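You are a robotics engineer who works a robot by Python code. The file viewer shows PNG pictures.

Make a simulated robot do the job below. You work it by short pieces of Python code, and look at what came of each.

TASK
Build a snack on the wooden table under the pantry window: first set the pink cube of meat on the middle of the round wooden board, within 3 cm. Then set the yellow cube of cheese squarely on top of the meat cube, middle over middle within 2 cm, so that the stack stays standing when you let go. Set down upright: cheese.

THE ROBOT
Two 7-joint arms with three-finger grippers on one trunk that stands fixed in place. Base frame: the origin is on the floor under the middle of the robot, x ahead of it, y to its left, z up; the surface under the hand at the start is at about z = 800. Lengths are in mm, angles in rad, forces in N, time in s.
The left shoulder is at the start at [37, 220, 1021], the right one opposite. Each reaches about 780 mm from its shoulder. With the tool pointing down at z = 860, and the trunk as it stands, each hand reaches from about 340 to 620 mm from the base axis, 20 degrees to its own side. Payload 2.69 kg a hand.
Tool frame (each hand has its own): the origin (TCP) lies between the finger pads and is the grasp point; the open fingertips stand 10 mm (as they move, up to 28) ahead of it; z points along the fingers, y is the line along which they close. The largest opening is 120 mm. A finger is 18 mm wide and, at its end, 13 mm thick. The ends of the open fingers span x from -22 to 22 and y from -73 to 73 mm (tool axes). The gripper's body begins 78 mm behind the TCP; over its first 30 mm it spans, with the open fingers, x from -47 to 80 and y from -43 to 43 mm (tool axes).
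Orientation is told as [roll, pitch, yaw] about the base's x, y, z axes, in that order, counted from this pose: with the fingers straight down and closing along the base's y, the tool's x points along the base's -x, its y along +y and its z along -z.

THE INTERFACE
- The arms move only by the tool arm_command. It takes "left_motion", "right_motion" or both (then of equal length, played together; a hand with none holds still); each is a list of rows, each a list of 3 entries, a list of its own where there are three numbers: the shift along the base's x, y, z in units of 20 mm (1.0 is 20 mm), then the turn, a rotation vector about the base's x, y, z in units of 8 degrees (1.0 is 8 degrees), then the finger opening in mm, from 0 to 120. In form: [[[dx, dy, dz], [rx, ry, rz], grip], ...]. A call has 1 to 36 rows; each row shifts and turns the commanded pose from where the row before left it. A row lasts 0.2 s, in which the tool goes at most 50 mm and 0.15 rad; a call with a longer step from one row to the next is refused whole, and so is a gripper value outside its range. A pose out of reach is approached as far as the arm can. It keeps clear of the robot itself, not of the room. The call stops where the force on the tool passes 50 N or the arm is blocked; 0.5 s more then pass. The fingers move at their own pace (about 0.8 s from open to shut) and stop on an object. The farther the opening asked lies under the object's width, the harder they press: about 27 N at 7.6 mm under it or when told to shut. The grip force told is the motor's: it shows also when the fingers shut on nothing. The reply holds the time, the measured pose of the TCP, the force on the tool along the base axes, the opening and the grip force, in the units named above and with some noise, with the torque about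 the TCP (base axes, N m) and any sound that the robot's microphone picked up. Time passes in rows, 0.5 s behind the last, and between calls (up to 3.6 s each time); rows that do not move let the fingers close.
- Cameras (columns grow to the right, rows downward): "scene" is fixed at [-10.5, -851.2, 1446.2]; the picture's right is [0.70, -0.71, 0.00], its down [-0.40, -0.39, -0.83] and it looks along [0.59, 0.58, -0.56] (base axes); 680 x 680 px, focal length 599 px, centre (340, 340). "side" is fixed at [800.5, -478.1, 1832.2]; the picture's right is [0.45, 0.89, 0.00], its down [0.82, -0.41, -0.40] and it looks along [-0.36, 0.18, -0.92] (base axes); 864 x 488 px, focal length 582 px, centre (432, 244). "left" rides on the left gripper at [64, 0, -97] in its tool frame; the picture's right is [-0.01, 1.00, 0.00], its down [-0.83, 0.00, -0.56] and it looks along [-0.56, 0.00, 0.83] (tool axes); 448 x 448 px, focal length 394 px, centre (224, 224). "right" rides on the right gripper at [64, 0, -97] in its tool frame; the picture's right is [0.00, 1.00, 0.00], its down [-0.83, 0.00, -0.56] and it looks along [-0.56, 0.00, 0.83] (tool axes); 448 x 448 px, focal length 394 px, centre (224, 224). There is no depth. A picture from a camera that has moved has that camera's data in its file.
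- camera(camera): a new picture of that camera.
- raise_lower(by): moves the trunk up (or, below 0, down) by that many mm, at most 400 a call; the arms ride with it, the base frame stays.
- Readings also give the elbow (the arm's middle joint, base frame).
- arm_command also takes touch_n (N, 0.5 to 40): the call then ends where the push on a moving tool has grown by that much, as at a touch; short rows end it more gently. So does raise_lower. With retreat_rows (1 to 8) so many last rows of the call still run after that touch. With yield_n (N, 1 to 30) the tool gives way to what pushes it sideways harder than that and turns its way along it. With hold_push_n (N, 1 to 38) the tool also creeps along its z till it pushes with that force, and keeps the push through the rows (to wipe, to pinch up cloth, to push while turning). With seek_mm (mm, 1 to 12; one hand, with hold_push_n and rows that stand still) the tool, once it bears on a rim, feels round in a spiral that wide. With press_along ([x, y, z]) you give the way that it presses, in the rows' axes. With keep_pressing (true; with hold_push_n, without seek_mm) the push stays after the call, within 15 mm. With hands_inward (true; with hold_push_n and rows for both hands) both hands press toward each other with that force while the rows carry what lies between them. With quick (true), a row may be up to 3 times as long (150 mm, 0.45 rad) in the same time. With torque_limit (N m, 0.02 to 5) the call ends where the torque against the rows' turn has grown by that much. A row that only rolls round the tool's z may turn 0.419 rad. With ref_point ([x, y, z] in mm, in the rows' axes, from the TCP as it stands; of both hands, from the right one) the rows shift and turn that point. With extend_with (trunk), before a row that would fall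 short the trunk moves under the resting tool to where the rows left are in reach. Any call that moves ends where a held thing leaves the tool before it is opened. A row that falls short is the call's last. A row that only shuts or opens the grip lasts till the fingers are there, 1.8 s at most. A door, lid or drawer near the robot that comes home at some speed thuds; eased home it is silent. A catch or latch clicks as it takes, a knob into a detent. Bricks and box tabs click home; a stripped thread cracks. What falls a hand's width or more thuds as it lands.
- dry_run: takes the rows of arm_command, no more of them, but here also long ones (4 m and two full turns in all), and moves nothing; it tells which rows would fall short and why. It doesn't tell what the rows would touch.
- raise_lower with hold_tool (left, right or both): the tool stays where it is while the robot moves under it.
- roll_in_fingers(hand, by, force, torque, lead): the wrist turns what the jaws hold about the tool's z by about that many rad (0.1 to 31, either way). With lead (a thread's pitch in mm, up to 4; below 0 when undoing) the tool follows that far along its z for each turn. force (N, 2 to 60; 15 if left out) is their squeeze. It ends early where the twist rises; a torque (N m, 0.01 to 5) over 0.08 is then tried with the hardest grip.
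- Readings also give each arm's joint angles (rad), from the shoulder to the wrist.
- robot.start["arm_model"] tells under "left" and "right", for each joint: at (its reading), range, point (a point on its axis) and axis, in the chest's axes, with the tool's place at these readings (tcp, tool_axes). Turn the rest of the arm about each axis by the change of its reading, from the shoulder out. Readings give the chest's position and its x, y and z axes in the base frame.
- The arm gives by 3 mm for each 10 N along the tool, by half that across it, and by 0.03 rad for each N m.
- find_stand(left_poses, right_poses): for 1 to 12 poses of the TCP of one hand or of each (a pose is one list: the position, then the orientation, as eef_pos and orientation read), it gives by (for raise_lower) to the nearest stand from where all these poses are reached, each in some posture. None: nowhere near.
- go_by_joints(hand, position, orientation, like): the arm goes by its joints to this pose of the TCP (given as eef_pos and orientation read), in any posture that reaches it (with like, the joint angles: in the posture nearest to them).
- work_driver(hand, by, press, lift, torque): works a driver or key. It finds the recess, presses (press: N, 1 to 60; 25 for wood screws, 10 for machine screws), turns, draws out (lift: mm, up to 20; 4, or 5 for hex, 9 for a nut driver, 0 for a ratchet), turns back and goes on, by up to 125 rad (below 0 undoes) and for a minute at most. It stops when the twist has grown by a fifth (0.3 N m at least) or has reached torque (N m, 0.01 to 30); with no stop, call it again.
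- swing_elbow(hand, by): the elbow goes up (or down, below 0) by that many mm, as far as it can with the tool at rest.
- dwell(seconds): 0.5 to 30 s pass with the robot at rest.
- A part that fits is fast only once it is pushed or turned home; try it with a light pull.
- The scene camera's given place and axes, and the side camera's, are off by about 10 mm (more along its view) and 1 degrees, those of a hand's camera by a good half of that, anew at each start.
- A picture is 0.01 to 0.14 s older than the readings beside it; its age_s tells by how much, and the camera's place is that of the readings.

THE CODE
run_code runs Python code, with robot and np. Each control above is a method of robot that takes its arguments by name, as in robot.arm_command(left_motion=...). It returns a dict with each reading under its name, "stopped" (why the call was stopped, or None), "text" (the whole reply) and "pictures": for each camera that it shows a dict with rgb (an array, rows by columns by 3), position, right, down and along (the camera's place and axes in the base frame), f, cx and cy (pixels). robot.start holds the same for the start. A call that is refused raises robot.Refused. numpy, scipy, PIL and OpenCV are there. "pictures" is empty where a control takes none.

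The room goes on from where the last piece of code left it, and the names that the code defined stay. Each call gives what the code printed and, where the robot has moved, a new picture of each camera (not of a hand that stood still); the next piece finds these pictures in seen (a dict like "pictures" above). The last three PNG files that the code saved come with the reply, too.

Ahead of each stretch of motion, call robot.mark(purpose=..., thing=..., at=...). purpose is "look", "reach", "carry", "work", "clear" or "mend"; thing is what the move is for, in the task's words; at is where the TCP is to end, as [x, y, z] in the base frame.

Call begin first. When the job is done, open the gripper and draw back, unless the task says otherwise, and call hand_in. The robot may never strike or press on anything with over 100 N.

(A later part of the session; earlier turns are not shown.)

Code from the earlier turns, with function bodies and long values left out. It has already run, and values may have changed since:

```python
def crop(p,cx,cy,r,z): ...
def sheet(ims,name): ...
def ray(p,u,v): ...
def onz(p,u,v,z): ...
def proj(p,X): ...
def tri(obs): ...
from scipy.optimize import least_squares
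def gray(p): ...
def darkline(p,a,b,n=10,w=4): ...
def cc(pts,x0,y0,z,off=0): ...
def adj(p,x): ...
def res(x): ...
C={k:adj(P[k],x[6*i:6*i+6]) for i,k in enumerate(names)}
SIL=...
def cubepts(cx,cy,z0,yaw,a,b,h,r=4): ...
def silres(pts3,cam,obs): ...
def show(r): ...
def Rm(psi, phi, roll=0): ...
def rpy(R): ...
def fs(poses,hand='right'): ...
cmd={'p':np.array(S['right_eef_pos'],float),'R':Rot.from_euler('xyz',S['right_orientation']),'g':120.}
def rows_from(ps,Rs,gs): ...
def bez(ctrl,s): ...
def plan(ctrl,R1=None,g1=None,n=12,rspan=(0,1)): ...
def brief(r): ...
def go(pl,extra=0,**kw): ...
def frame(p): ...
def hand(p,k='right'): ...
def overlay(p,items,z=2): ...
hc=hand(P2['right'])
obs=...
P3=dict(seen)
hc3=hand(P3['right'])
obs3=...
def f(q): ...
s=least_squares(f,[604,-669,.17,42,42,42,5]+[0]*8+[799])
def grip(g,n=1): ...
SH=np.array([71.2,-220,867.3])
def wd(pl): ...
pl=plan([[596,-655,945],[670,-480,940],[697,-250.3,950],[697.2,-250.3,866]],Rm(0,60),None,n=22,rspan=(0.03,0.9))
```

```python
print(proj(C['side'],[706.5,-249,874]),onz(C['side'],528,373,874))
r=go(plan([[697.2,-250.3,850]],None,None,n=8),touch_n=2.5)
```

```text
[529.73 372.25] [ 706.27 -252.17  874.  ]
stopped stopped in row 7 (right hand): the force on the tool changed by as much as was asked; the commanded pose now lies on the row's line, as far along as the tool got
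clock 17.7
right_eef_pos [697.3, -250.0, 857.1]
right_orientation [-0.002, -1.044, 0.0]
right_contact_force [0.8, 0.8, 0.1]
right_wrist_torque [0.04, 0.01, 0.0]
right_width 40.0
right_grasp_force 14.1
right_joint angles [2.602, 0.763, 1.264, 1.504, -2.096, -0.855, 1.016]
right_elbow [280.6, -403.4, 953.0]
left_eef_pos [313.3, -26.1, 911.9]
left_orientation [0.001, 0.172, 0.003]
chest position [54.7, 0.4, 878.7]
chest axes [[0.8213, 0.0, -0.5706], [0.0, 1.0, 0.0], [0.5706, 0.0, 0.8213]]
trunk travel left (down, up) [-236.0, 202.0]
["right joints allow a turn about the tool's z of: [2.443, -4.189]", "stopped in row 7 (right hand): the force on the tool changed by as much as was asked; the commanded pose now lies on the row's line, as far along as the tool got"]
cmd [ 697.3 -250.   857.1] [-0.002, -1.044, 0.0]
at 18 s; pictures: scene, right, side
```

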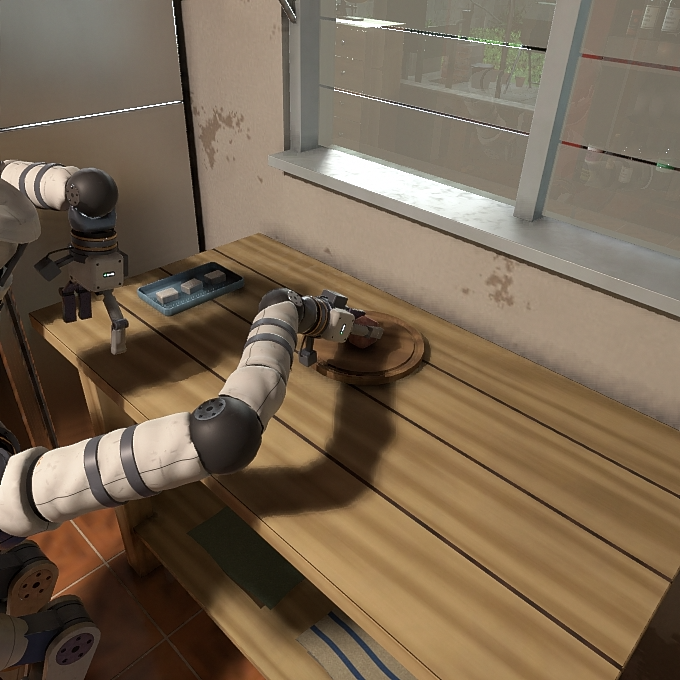

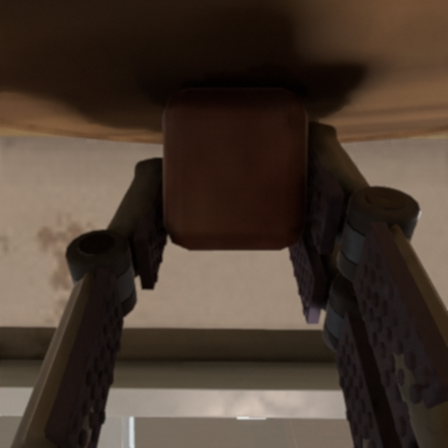

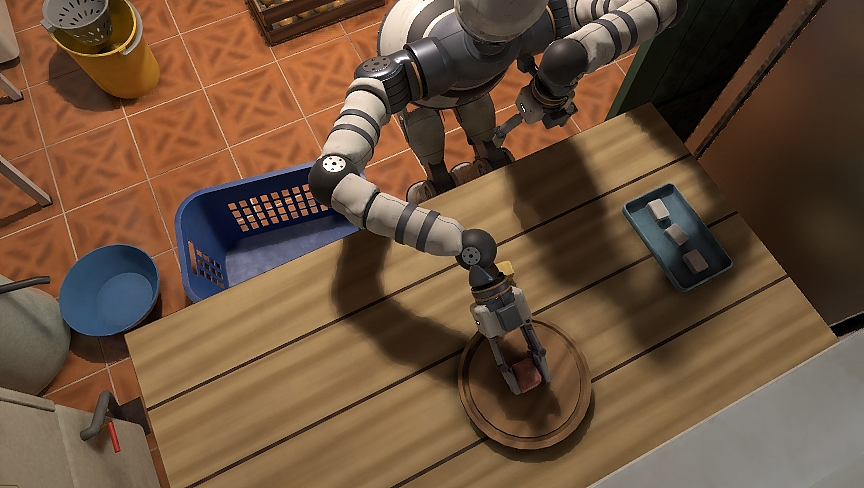

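```python
robot.mark(purpose='clear',thing='pink cube of meat',at=[697.3,-250,857.1])
r=grip(72)
pl=plan([[640,-250,897],[570,-250,945],[503,-184,935],[496,-183.5,887]],Rm(-7.5,45),72,n=16,rspan=(0.15,0.95))
print(wd(pl))
robot.mark(purpose='reach',thing='yellow cube of cheese',at=[508.6,-185.2,837.5])
r=go(pl)
```

```text
stopped None
clock 18.4
right_eef_pos [697.3, -250.1, 857.0]
right_orientation [0.0, -1.044, 0.0]
right_contact_force [-0.7, -1.1, -0.3]
right_wrist_torque [-0.02, 0.0, 0.01]
right_width 71.8
right_grasp_force 0.1
right_joint angles [2.602, 0.763, 1.264, 1.504, -2.096, -0.855, 1.016]
right_elbow [280.6, -403.4, 953.0]
left_eef_pos [313.3, -26.1, 911.9]
left_orientation [0.001, 0.172, 0.003]
chest position [54.8, 0.4, 878.7]
chest axes [[0.8212, 0.0, -0.5706], [0.0, 1.0, 0.0], [0.5706, 0.0, 0.8212]]
trunk travel left (down, up) [-236.0, 202.0]
["right joints allow a turn about the tool's z of: [2.443, -4.189]"]
[([691.0, -250.0, 862.0], 443), ([681.0, -250.0, 869.0], 435), ([667.0, -250.0, 877.0], 424), ([652.0, -248.0, 887.0], 414), ([634.0, -246.0, 898.0], 405), ([614.0, -242.0, 907.0], 395), ([594.0, -237.0, 916.0], 385), ([574.0, -229.0, 921.0], 375), ([555.0, -221.0, 924.0], 366), ([538.0, -211.0, 924.0], 358), ([524.0, -202.0, 921.0], 351), ([513.0, -195.0, 915.0], 344), ([505.0, -189.0, 907.0], 339), ([500.0, -185.0, 900.0], 335), ([497.0, -184.0, 892.0], 331), ([496.0, -184.0, 887.0], 327)]
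stopped None
clock 22.0
right_eef_pos [495.3, -185.6, 886.5]
right_orientation [0.006, -0.784, -0.13]
right_contact_force [-0.4, 0.1, -0.3]
right_wrist_torque [-0.01, 0.04, 0.08]
right_width 71.8
right_grasp_force 0.1
right_joint angles [2.714, 0.824, 1.613, 2.108, -1.81, -1.62, 1.377]
right_elbow [258.0, -413.0, 984.3]
left_eef_pos [313.3, -26.1, 911.9]
left_orientation [0.001, 0.172, 0.003]
chest position [54.7, 0.4, 879.2]
chest axes [[0.8216, 0.0, -0.5701], [0.0, 1.0, 0.0], [0.5701, 0.0, 0.8216]]
trunk travel left (down, up) [-236.0, 202.0]
["right joints allow a turn about the tool's z of: [1.571, -4.363]"]
cmd [ 496.  -183.5  887. ] [0.0, -0.785, -0.131]
at 22 s; pictures: scene, right, side
```

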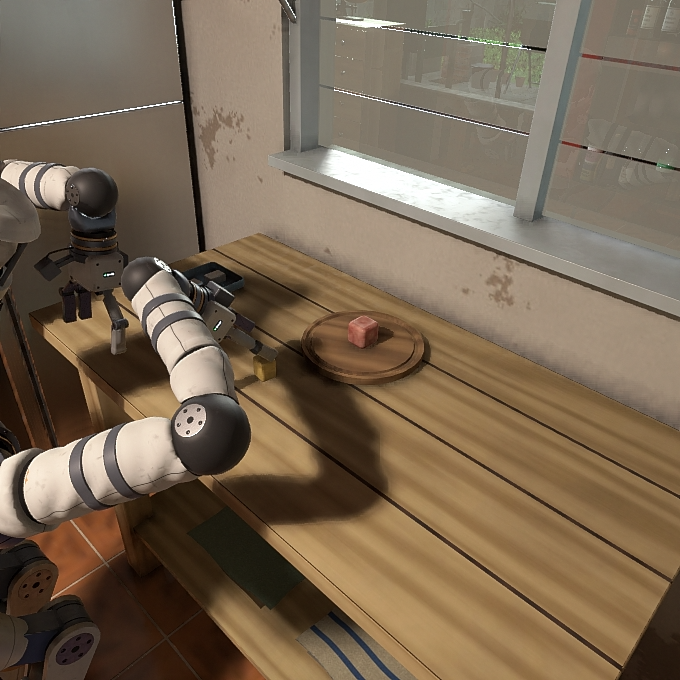

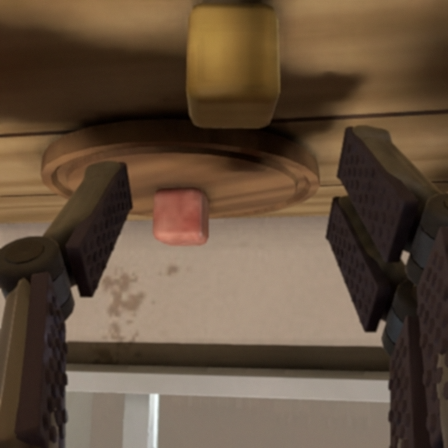

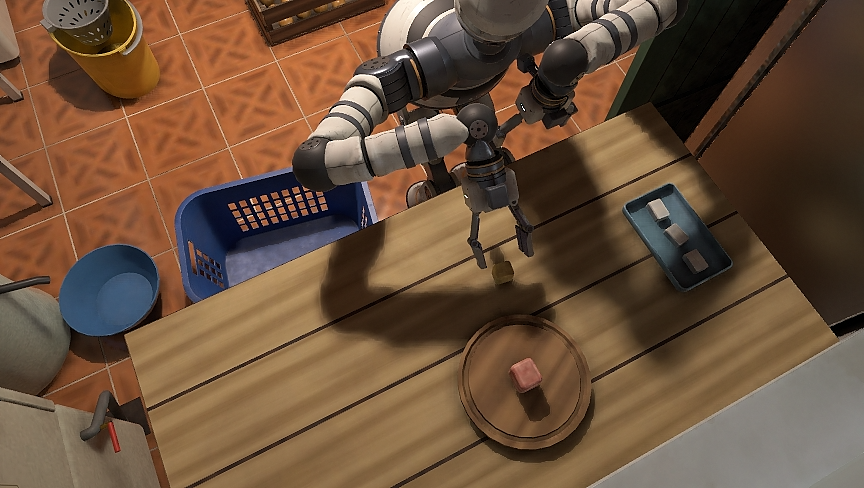

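```python
P5=dict(seen);hc5=hand(P5['right'])
obs5=np.array([(190,20),(187.5,50),(186.5,85),(189,112),(200,127),(232,128.5),(262,127),(275,112),(280,85),(279.5,50),(277,18),(262,5),(232,4.5),(202,5)])
def f(q):
    pts=cubepts(q[0],q[1],799,*q[2:7])
    return np.concatenate([silres(pts,C[k],o+q[7+2*i:9+2*i]) for i,(k,o) in enumerate(SIL['cheese'].items())]+[silres(pts,hc5,obs5+q[13:15]),q[7:]*0.4])
s=least_squares(f,[520,-187,-.13,30,32,39,4]+[0]*8);print(s.x,np.degrees(s.x[2]),s.cost);CH=s.x
M=cubepts(706.5,-249,818.6,0,44,42.3,45.6,7.5);K=cubepts(CH[0],CH[1],799,*CH[2:7])
a=np.linspace(0,6.28,60);BD=np.c_[706.5+114.6*np.cos(a),-248.8+114.6*np.sin(a),818+0*a]
overlay(P5['right'],[(hc5,M,(0,255,0)),(hc5,K,(0,255,0)),(hc5,BD,(0,255,255))],3).crop((0,0,1344,800)).save('o.png')
sheet([overlay(P5['side'],[(C['side'],M,(0,255,0)),(C['side'],BD,(0,255,255))],5).crop((2250,1535,3000,2285)),overlay(P5['scene'],[(C['scene'],M,(0,255,0)),(C['scene'],BD,(0,255,255))],5).crop((1440,1360,2190,2110))],'o2.png')
```

```text
[ 521.34 -185.44   -0.15   30.79   35.06   41.29    7.01    0.55   -0.51
    0.84    0.21    1.17    0.97   -0.35    0.34] -8.56311880723968 3.401209450280593
at 22 s; pictures: o.png, o2.png
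```

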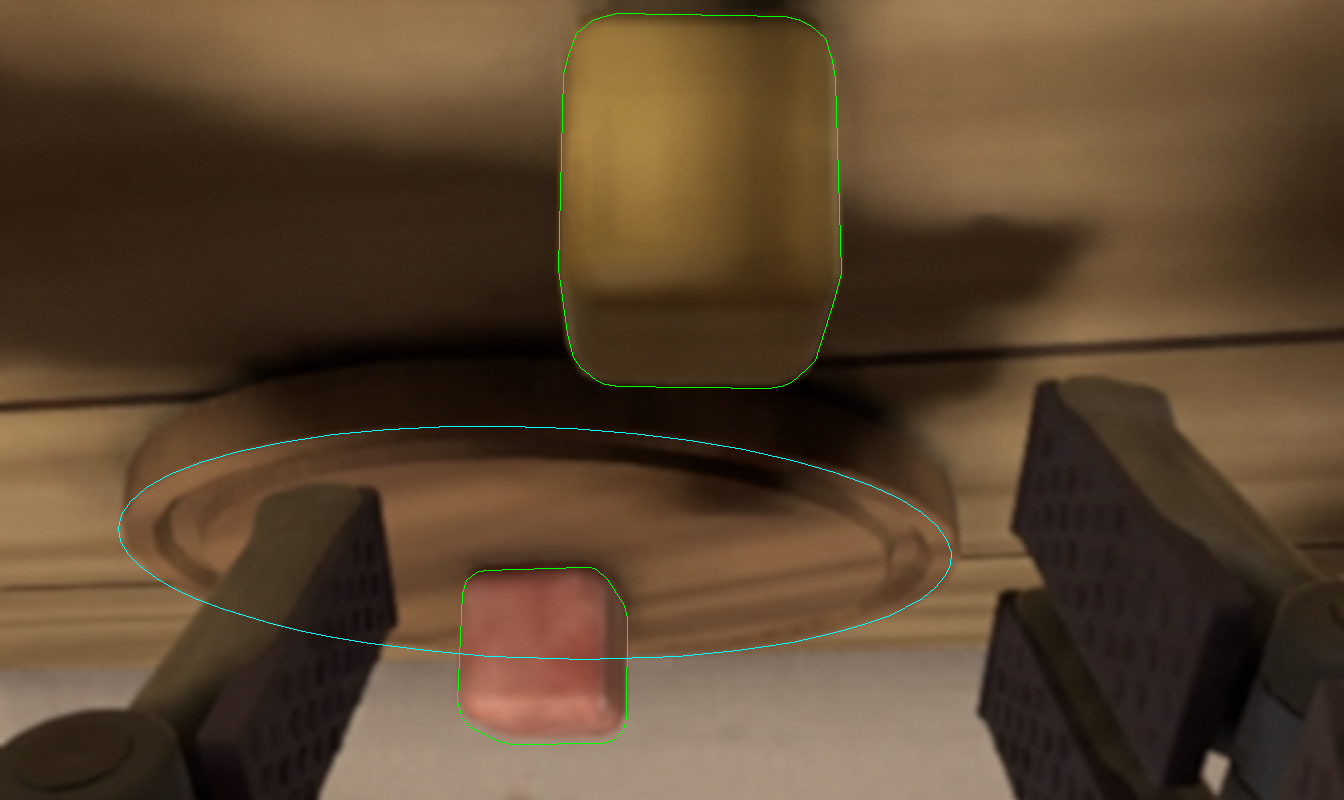

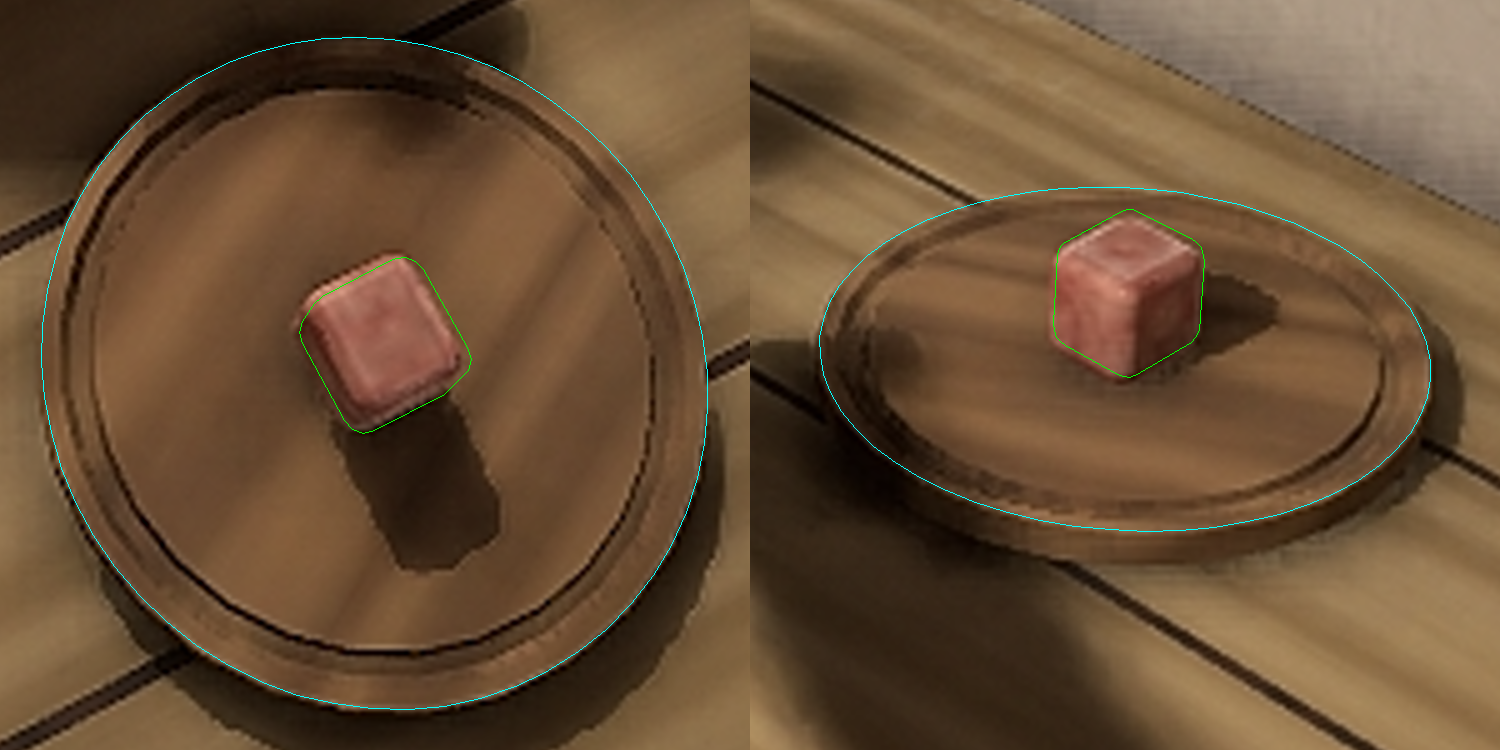

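```python
robot.mark(purpose='reach',thing='yellow cube of cheese',at=[511,-185,838.5])
r=go(plan([[506,-184.3,862],[511,-185,838.5]],Rm(-8.3,45),66,n=7))
if r and not r['stopped'] and np.linalg.norm(r['right_contact_force'])<3 and np.linalg.norm(np.array(r['right_eef_pos'])-cmd['p'])<3:
    r=grip(28)
```

```text
stopped None
clock 23.8
right_eef_pos [509.3, -185.1, 837.9]
right_orientation [0.005, -0.785, -0.148]
right_contact_force [0.8, -0.3, 0.6]
right_wrist_torque [0.02, 0.01, -0.02]
right_width 65.6
right_grasp_force 0.0
right_joint angles [2.613, 0.831, 1.545, 2.147, -1.944, -1.562, 1.445]
right_elbow [266.0, -414.6, 957.9]
left_eef_pos [313.4, -26.0, 911.8]
left_orientation [0.001, 0.172, 0.003]
chest position [54.8, 0.4, 879.0]
chest axes [[0.8214, -0.0001, -0.5704], [0.0, 1.0, -0.0001], [0.5704, 0.0, 0.8214]]
trunk travel left (down, up) [-236.0, 202.0]
["right joints allow a turn about the tool's z of: [1.571, -4.538]"]
cmd [ 511.  -185.   838.5] [0.0, -0.785, -0.145]
stopped None
clock 25.0
right_eef_pos [509.3, -186.1, 838.3]
right_orientation [0.005, -0.785, -0.148]
right_contact_force [-0.6, 0.0, 0.1]
right_wrist_torque [0.0, -0.02, 0.03]
right_width 32.8
right_grasp_force 15.5
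right_joint angles [2.615, 0.834, 1.546, 2.15, -1.943, -1.562, 1.443]
right_elbow [264.9, -417.2, 960.9]
left_eef_pos [313.3, -26.0, 911.9]
left_orientation [0.001, 0.172, 0.003]
chest position [54.7, 0.4, 879.0]
chest axes [[0.8215, 0.0, -0.5703], [0.0, 1.0, 0.0], [0.5703, 0.0, 0.8215]]
trunk travel left (down, up) [-236.0, 202.0]
["right joints allow a turn about the tool's z of: [1.571, -4.538]"]
at 25 s; pictures: scene, right, side
```

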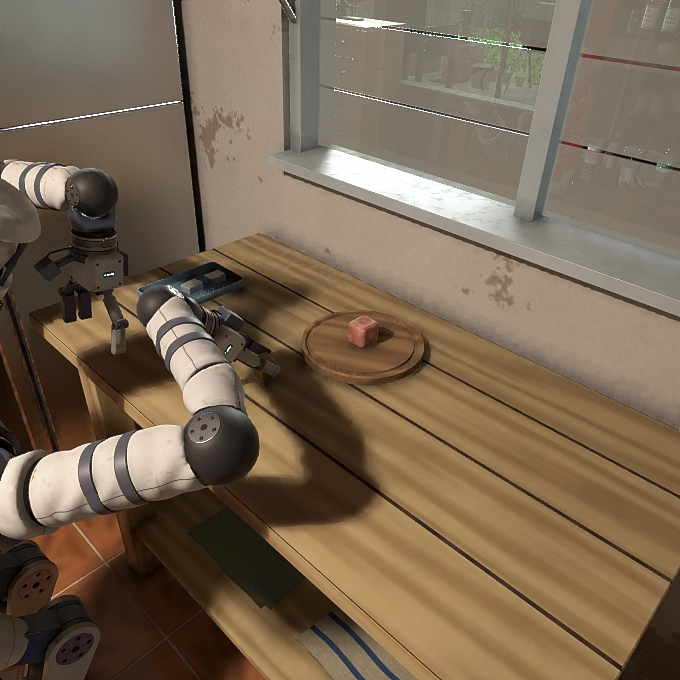

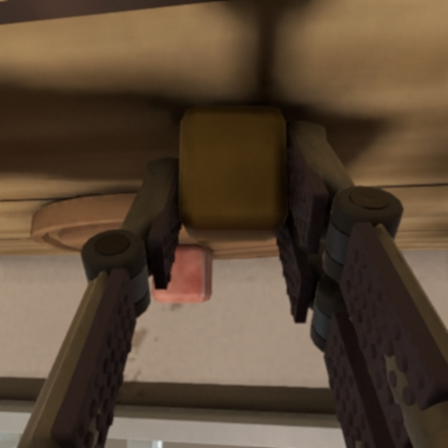

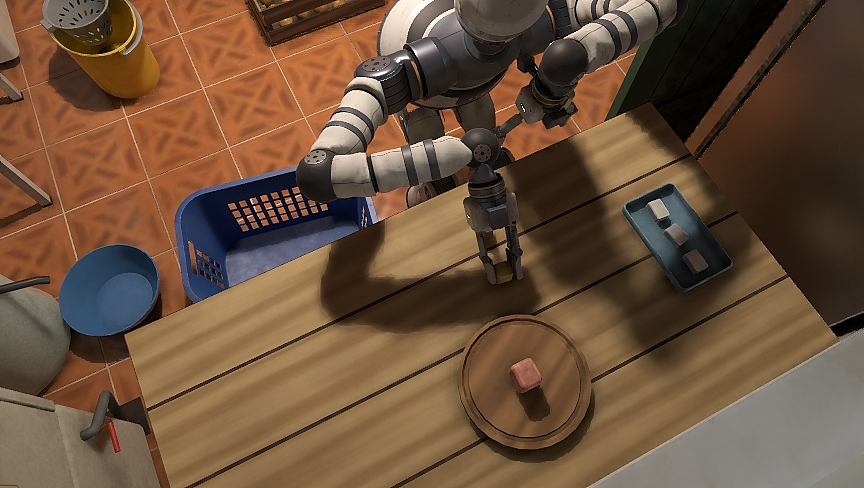

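```python
pl=plan([[511,-185,945],[600,-225,965],[694.5,-250.2,975],[694.5,-250.2,913]],Rm(0,45),None,n=16,rspan=(0.1,0.85))
print(wd(pl))
robot.mark(purpose='carry',thing='yellow cube of cheese',at=[694.5,-250.2,903])
r=go(pl)
P6=robot.camera(camera='side')['pictures'];P6.update(robot.camera(camera='scene')['pictures'])
sheet([crop(P6['scene'],360,320,45,8),crop(P6['side'],527,368,45,8)],'o.png')
```

```text
[([511.0, -185.0, 850.0], 323), ([514.0, -186.0, 866.0], 332), ([519.0, -188.0, 884.0], 345), ([528.0, -192.0, 902.0], 360), ([541.0, -198.0, 919.0], 379), ([559.0, -204.0, 933.0], 401), ([579.0, -212.0, 944.0], 423), ([602.0, -220.0, 951.0], 445), ([624.0, -228.0, 955.0], 466), ([645.0, -235.0, 955.0], 484), ([663.0, -241.0, 952.0], 498), ([677.0, -245.0, 946.0], 508), ([686.0, -248.0, 938.0], 513), ([692.0, -249.0, 929.0], 514), ([694.0, -250.0, 920.0], 512), ([694.0, -250.0, 913.0], 510)]
stopped None
clock 28.7
right_eef_pos [692.4, -250.5, 911.7]
right_orientation [0.0, -0.79, 0.0]
right_contact_force [0.0, -0.3, -1.0]
right_wrist_torque [0.0, -0.04, 0.0]
right_width 32.8
right_grasp_force 15.0
right_joint angles [2.574, 0.585, 1.59, 1.093, -1.777, -1.243, 0.539]
right_elbow [307.1, -358.9, 965.8]
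left_eef_pos [313.3, -26.1, 911.9]
left_orientation [0.001, 0.172, 0.003]
chest position [54.8, 0.4, 878.3]
chest axes [[0.821, 0.0, -0.571], [0.0, 1.0, 0.0], [0.571, 0.0, 0.821]]
trunk travel left (down, up) [-236.0, 202.0]
["right joints allow a turn about the tool's z of: [2.443, -3.491]"]
cmd [ 694.5 -250.2  913. ] [0.0, -0.785, 0.0]
at 29 s; pictures: scene, right, side, o.png
```

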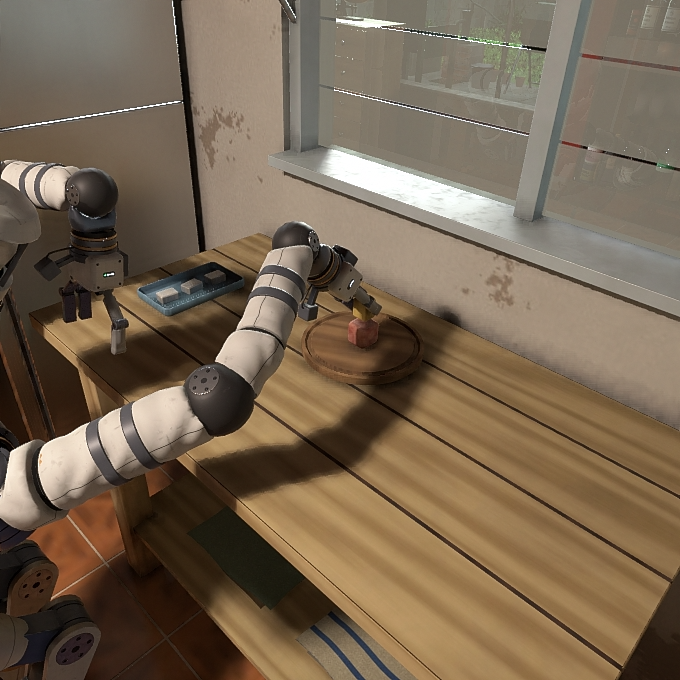

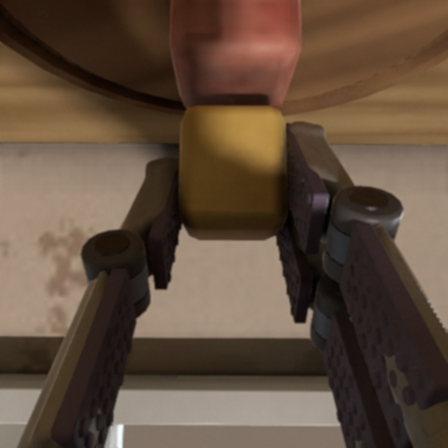

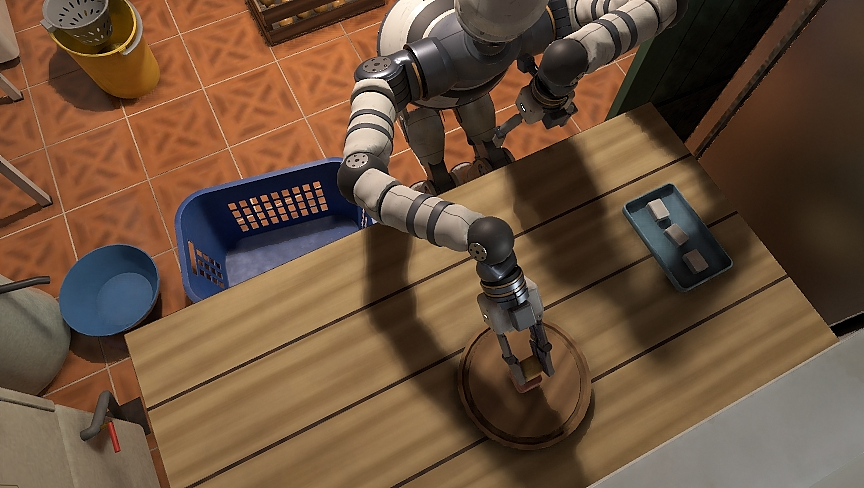

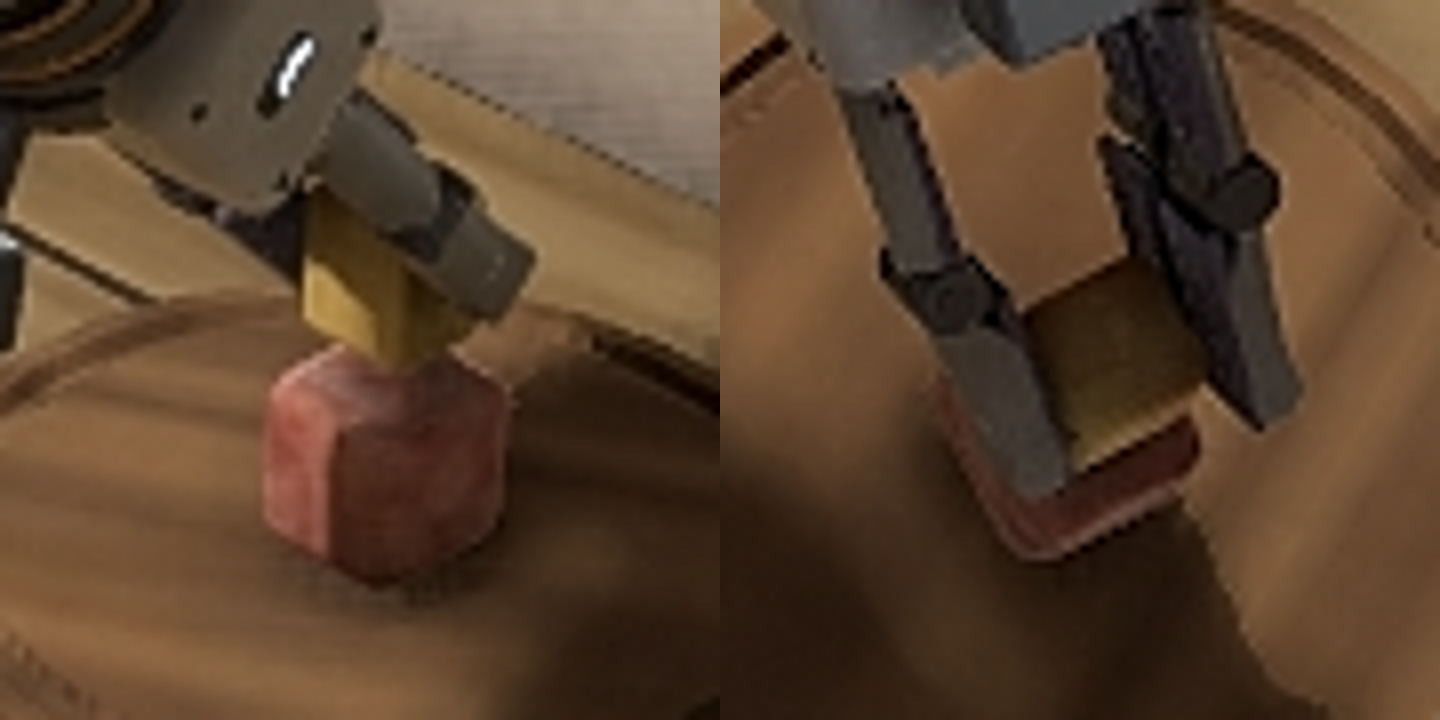

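```python
P6=dict(seen);hc6=hand(P6['right'])
K=cubepts(692.4+11.7,-250.5+1.8,911.7-39.3,0,*CH[3:7]);M=cubepts(705.5,-249,818.6,0,44,42.3,45.6,7.5)
sheet([overlay(P6['right'],[(hc6,M,(0,255,0)),(hc6,K,(0,255,255))],3).crop((400,0,1000,800)),
overlay(P6['scene'],[(C['scene'],M,(0,255,0)),(C['scene'],K,(0,255,255))],8).crop((2680,2200,3130,2920)),
overlay(P6['side'],[(C['side'],M,(0,255,0)),(C['side'],K,(0,255,255))],8).crop((4000,2584,4500,3304))],'o.png')
```

```text
at 29 s; pictures: o.png
```

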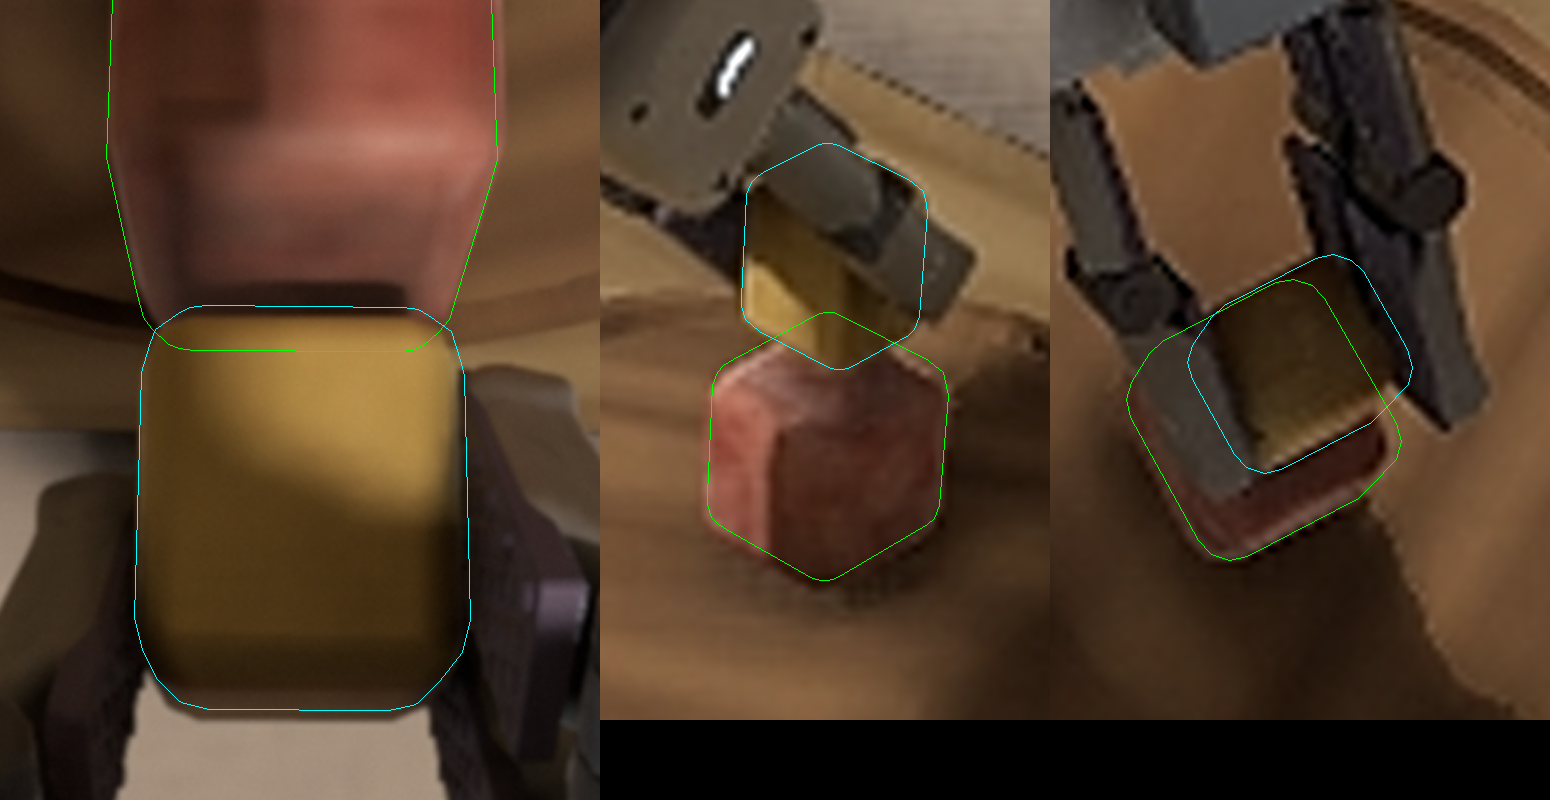

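```python
r=go(plan([[695,-250,904],[695,-250,897]],None,None,n=9),touch_n=2.5)
```

```text
stopped stopped in row 8 (right hand): the force on the tool changed by as much as was asked; the commanded pose now lies on the row's line, as far along as the tool got
clock 30.9
right_eef_pos [693.8, -252.2, 900.4]
right_orientation [0.002, -0.79, -0.002]
right_contact_force [1.2, 0.3, 0.6]
right_wrist_torque [0.04, 0.04, -0.01]
right_width 32.8
right_grasp_force 15.0
right_joint angles [2.531, 0.602, 1.627, 1.127, -1.82, -1.243, 0.559]
right_elbow [310.5, -361.8, 957.2]
left_eef_pos [313.3, -26.1, 911.9]
left_orientation [0.001, 0.172, 0.003]
chest position [54.1, 0.7, 879.3]
chest axes [[0.8218, 0.0, -0.5698], [0.0, 1.0, 0.0], [0.5698, 0.0, 0.8218]]
trunk travel left (down, up) [-237.0, 201.0]
["right joints allow a turn about the tool's z of: [2.443, -3.491]", "stopped in row 8 (right hand): the force on the tool changed by as much as was asked; the commanded pose now lies on the row's line, as far along as the tool got"]
cmd [ 693.8 -252.2  900.4] [0.002, -0.79, -0.002]
at 31 s; pictures: scene, right, side
```

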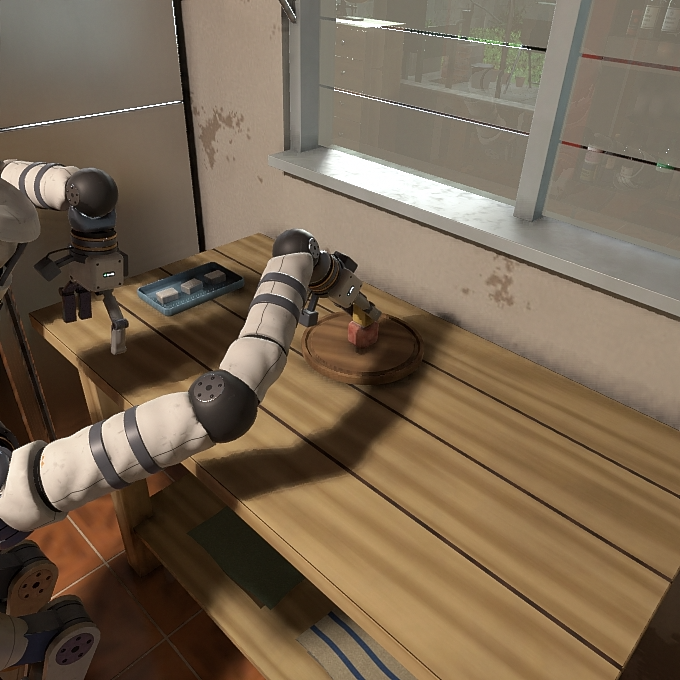

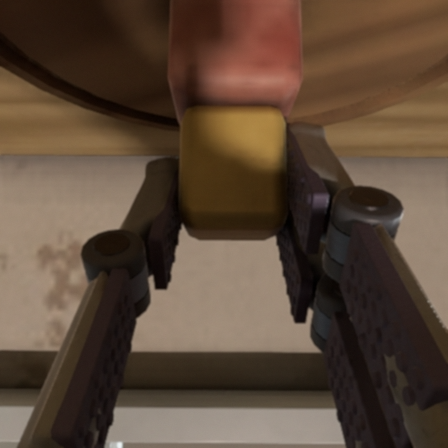

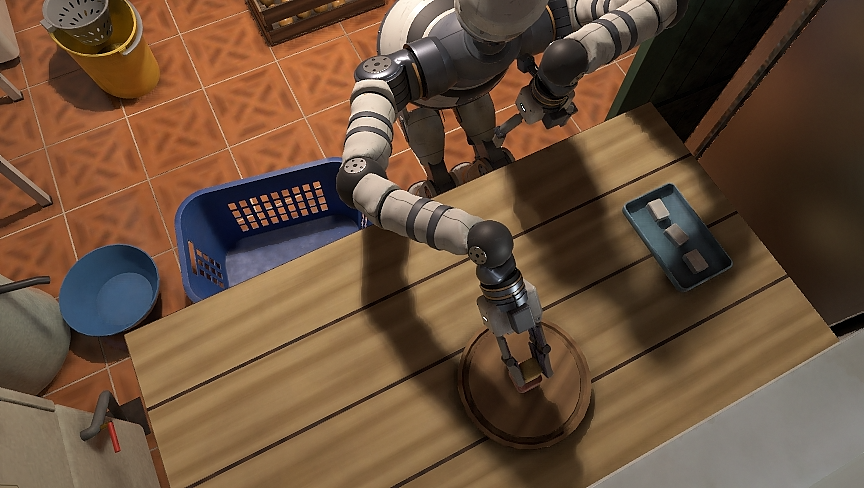

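```python
robot.mark(purpose='clear',thing='yellow cube of cheese',at=[580,-255,1000])
r=grip(75)
r=go(plan([[645,-252,950],[580,-255,1000]],None,None,n=10))
a_=robot.camera(camera='side')['pictures'];a_.update(robot.camera(camera='scene')['pictures'])
K=cubepts(705.5,-249.5,862.5,0,*CH[3:7]);M=cubepts(705.5,-249.5,818,0,44,42.3,44.6,7.5)
sheet([overlay(a_['side'],[(C['side'],M,(0,255,0)),(C['side'],K,(0,255,255)),(C['side'],BD,(0,255,255))],5).crop((2250,1535,3000,2285)),overlay(a_['scene'],[(C['scene'],M,(0,255,0)),(C['scene'],K,(0,255,255)),(C['scene'],BD,(0,255,255))],5).crop((1440,1360,2190,2110))],'o2.png')
```

```text
stopped None
clock 31.7
right_eef_pos [693.8, -249.6, 901.0]
right_orientation [0.002, -0.79, -0.002]
right_contact_force [-0.8, 0.1, -0.5]
right_wrist_torque [-0.03, 0.01, 0.03]
right_width 75.4
right_grasp_force 0.0
right_joint angles [2.529, 0.597, 1.625, 1.124, -1.819, -1.243, 0.557]
right_elbow [310.1, -362.9, 956.1]
left_eef_pos [313.3, -26.1, 911.9]
left_orientation [0.001, 0.172, 0.003]
chest position [54.2, 0.7, 879.3]
chest axes [[0.8217, 0.0, -0.5699], [0.0, 1.0, 0.0], [0.5699, 0.0, 0.8217]]
trunk travel left (down, up) [-237.0, 201.0]
["right joints allow a turn about the tool's z of: [2.443, -3.491]"]
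stopped None
clock 34.1
right_eef_pos [580.8, -253.9, 998.8]
right_orientation [0.001, -0.792, 0.001]
right_contact_force [0.7, -0.2, -0.5]
right_wrist_torque [-0.01, 0.0, -0.01]
right_width 75.4
right_grasp_force 0.0
right_joint angles [2.775, 0.766, 1.696, 1.459, -1.707, -1.545, 0.684]
right_elbow [256.5, -402.8, 997.5]
left_eef_pos [313.2, -26.0, 911.9]
left_orientation [0.001, 0.172, 0.003]
chest position [54.1, 0.7, 879.6]
chest axes [[0.822, 0.0, -0.5694], [0.0, 1.0, 0.0], [0.5694, 0.0, 0.822]]
trunk travel left (down, up) [-237.0, 201.0]
["right joints allow a turn about the tool's z of: [2.269, -3.665]"]
cmd [ 580. -255. 1000.] [0.002, -0.79, -0.002]
at 34 s; pictures: scene, right, side, o2.png
```

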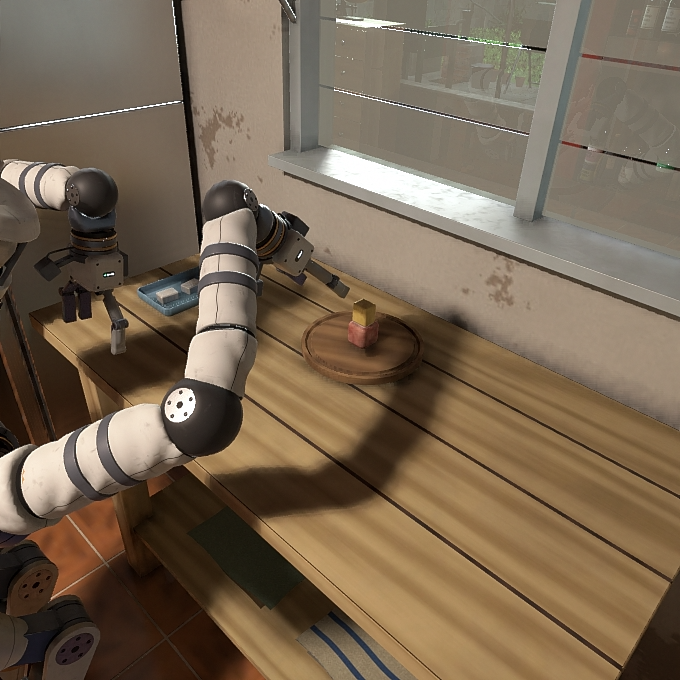

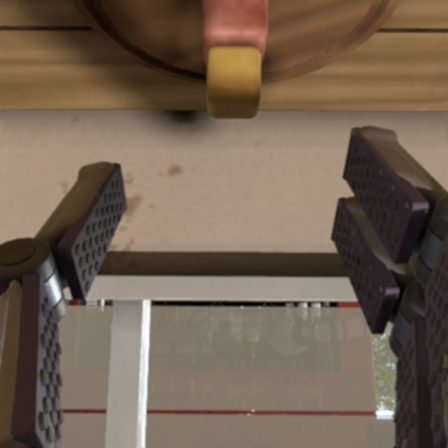

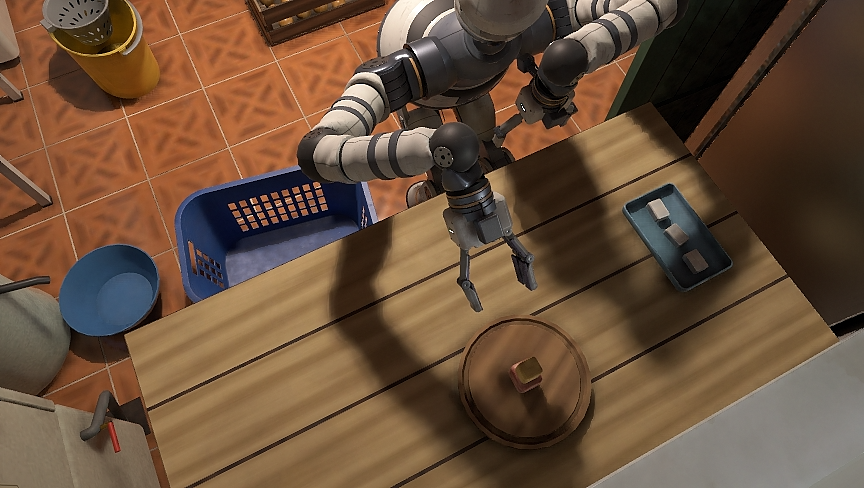

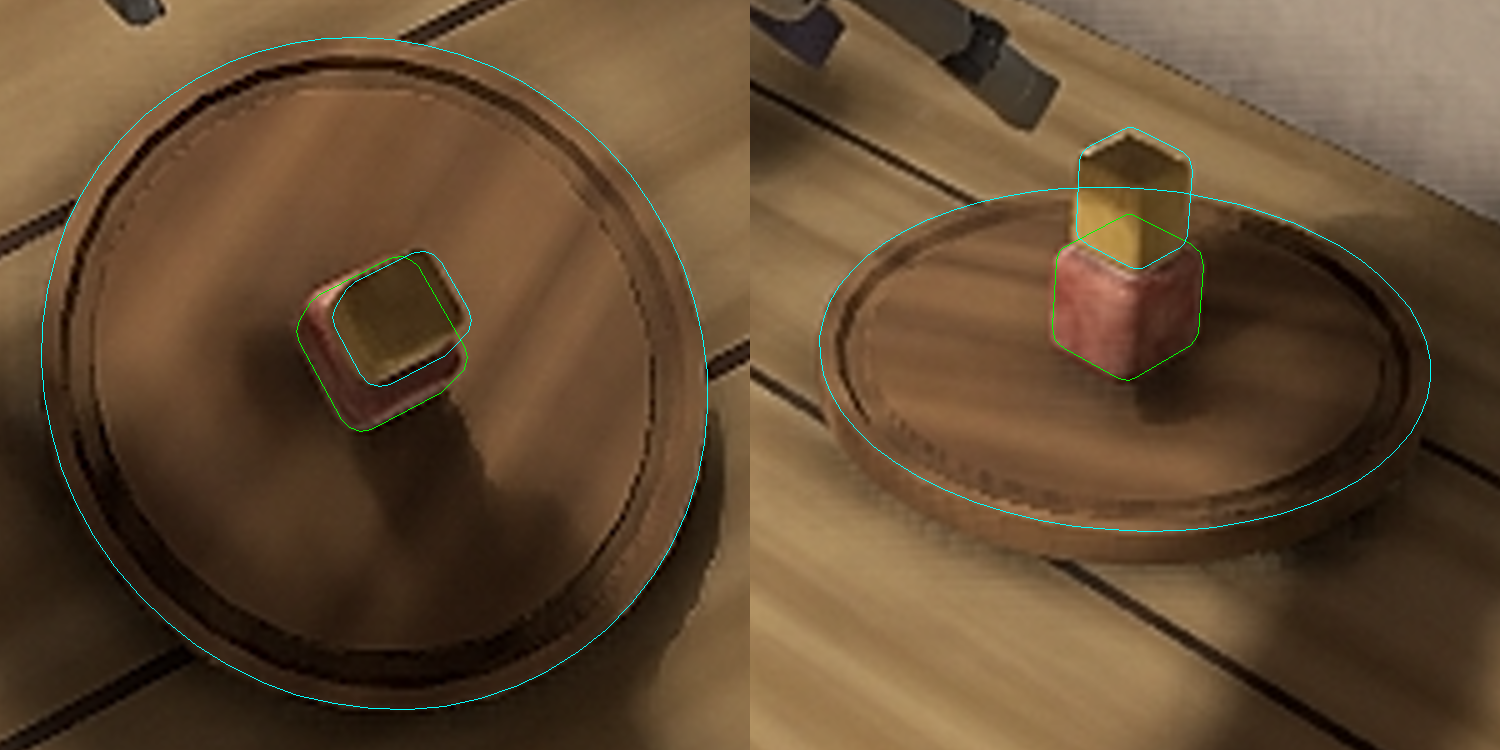

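Request:
hand_in()

```text
Handed in.
```

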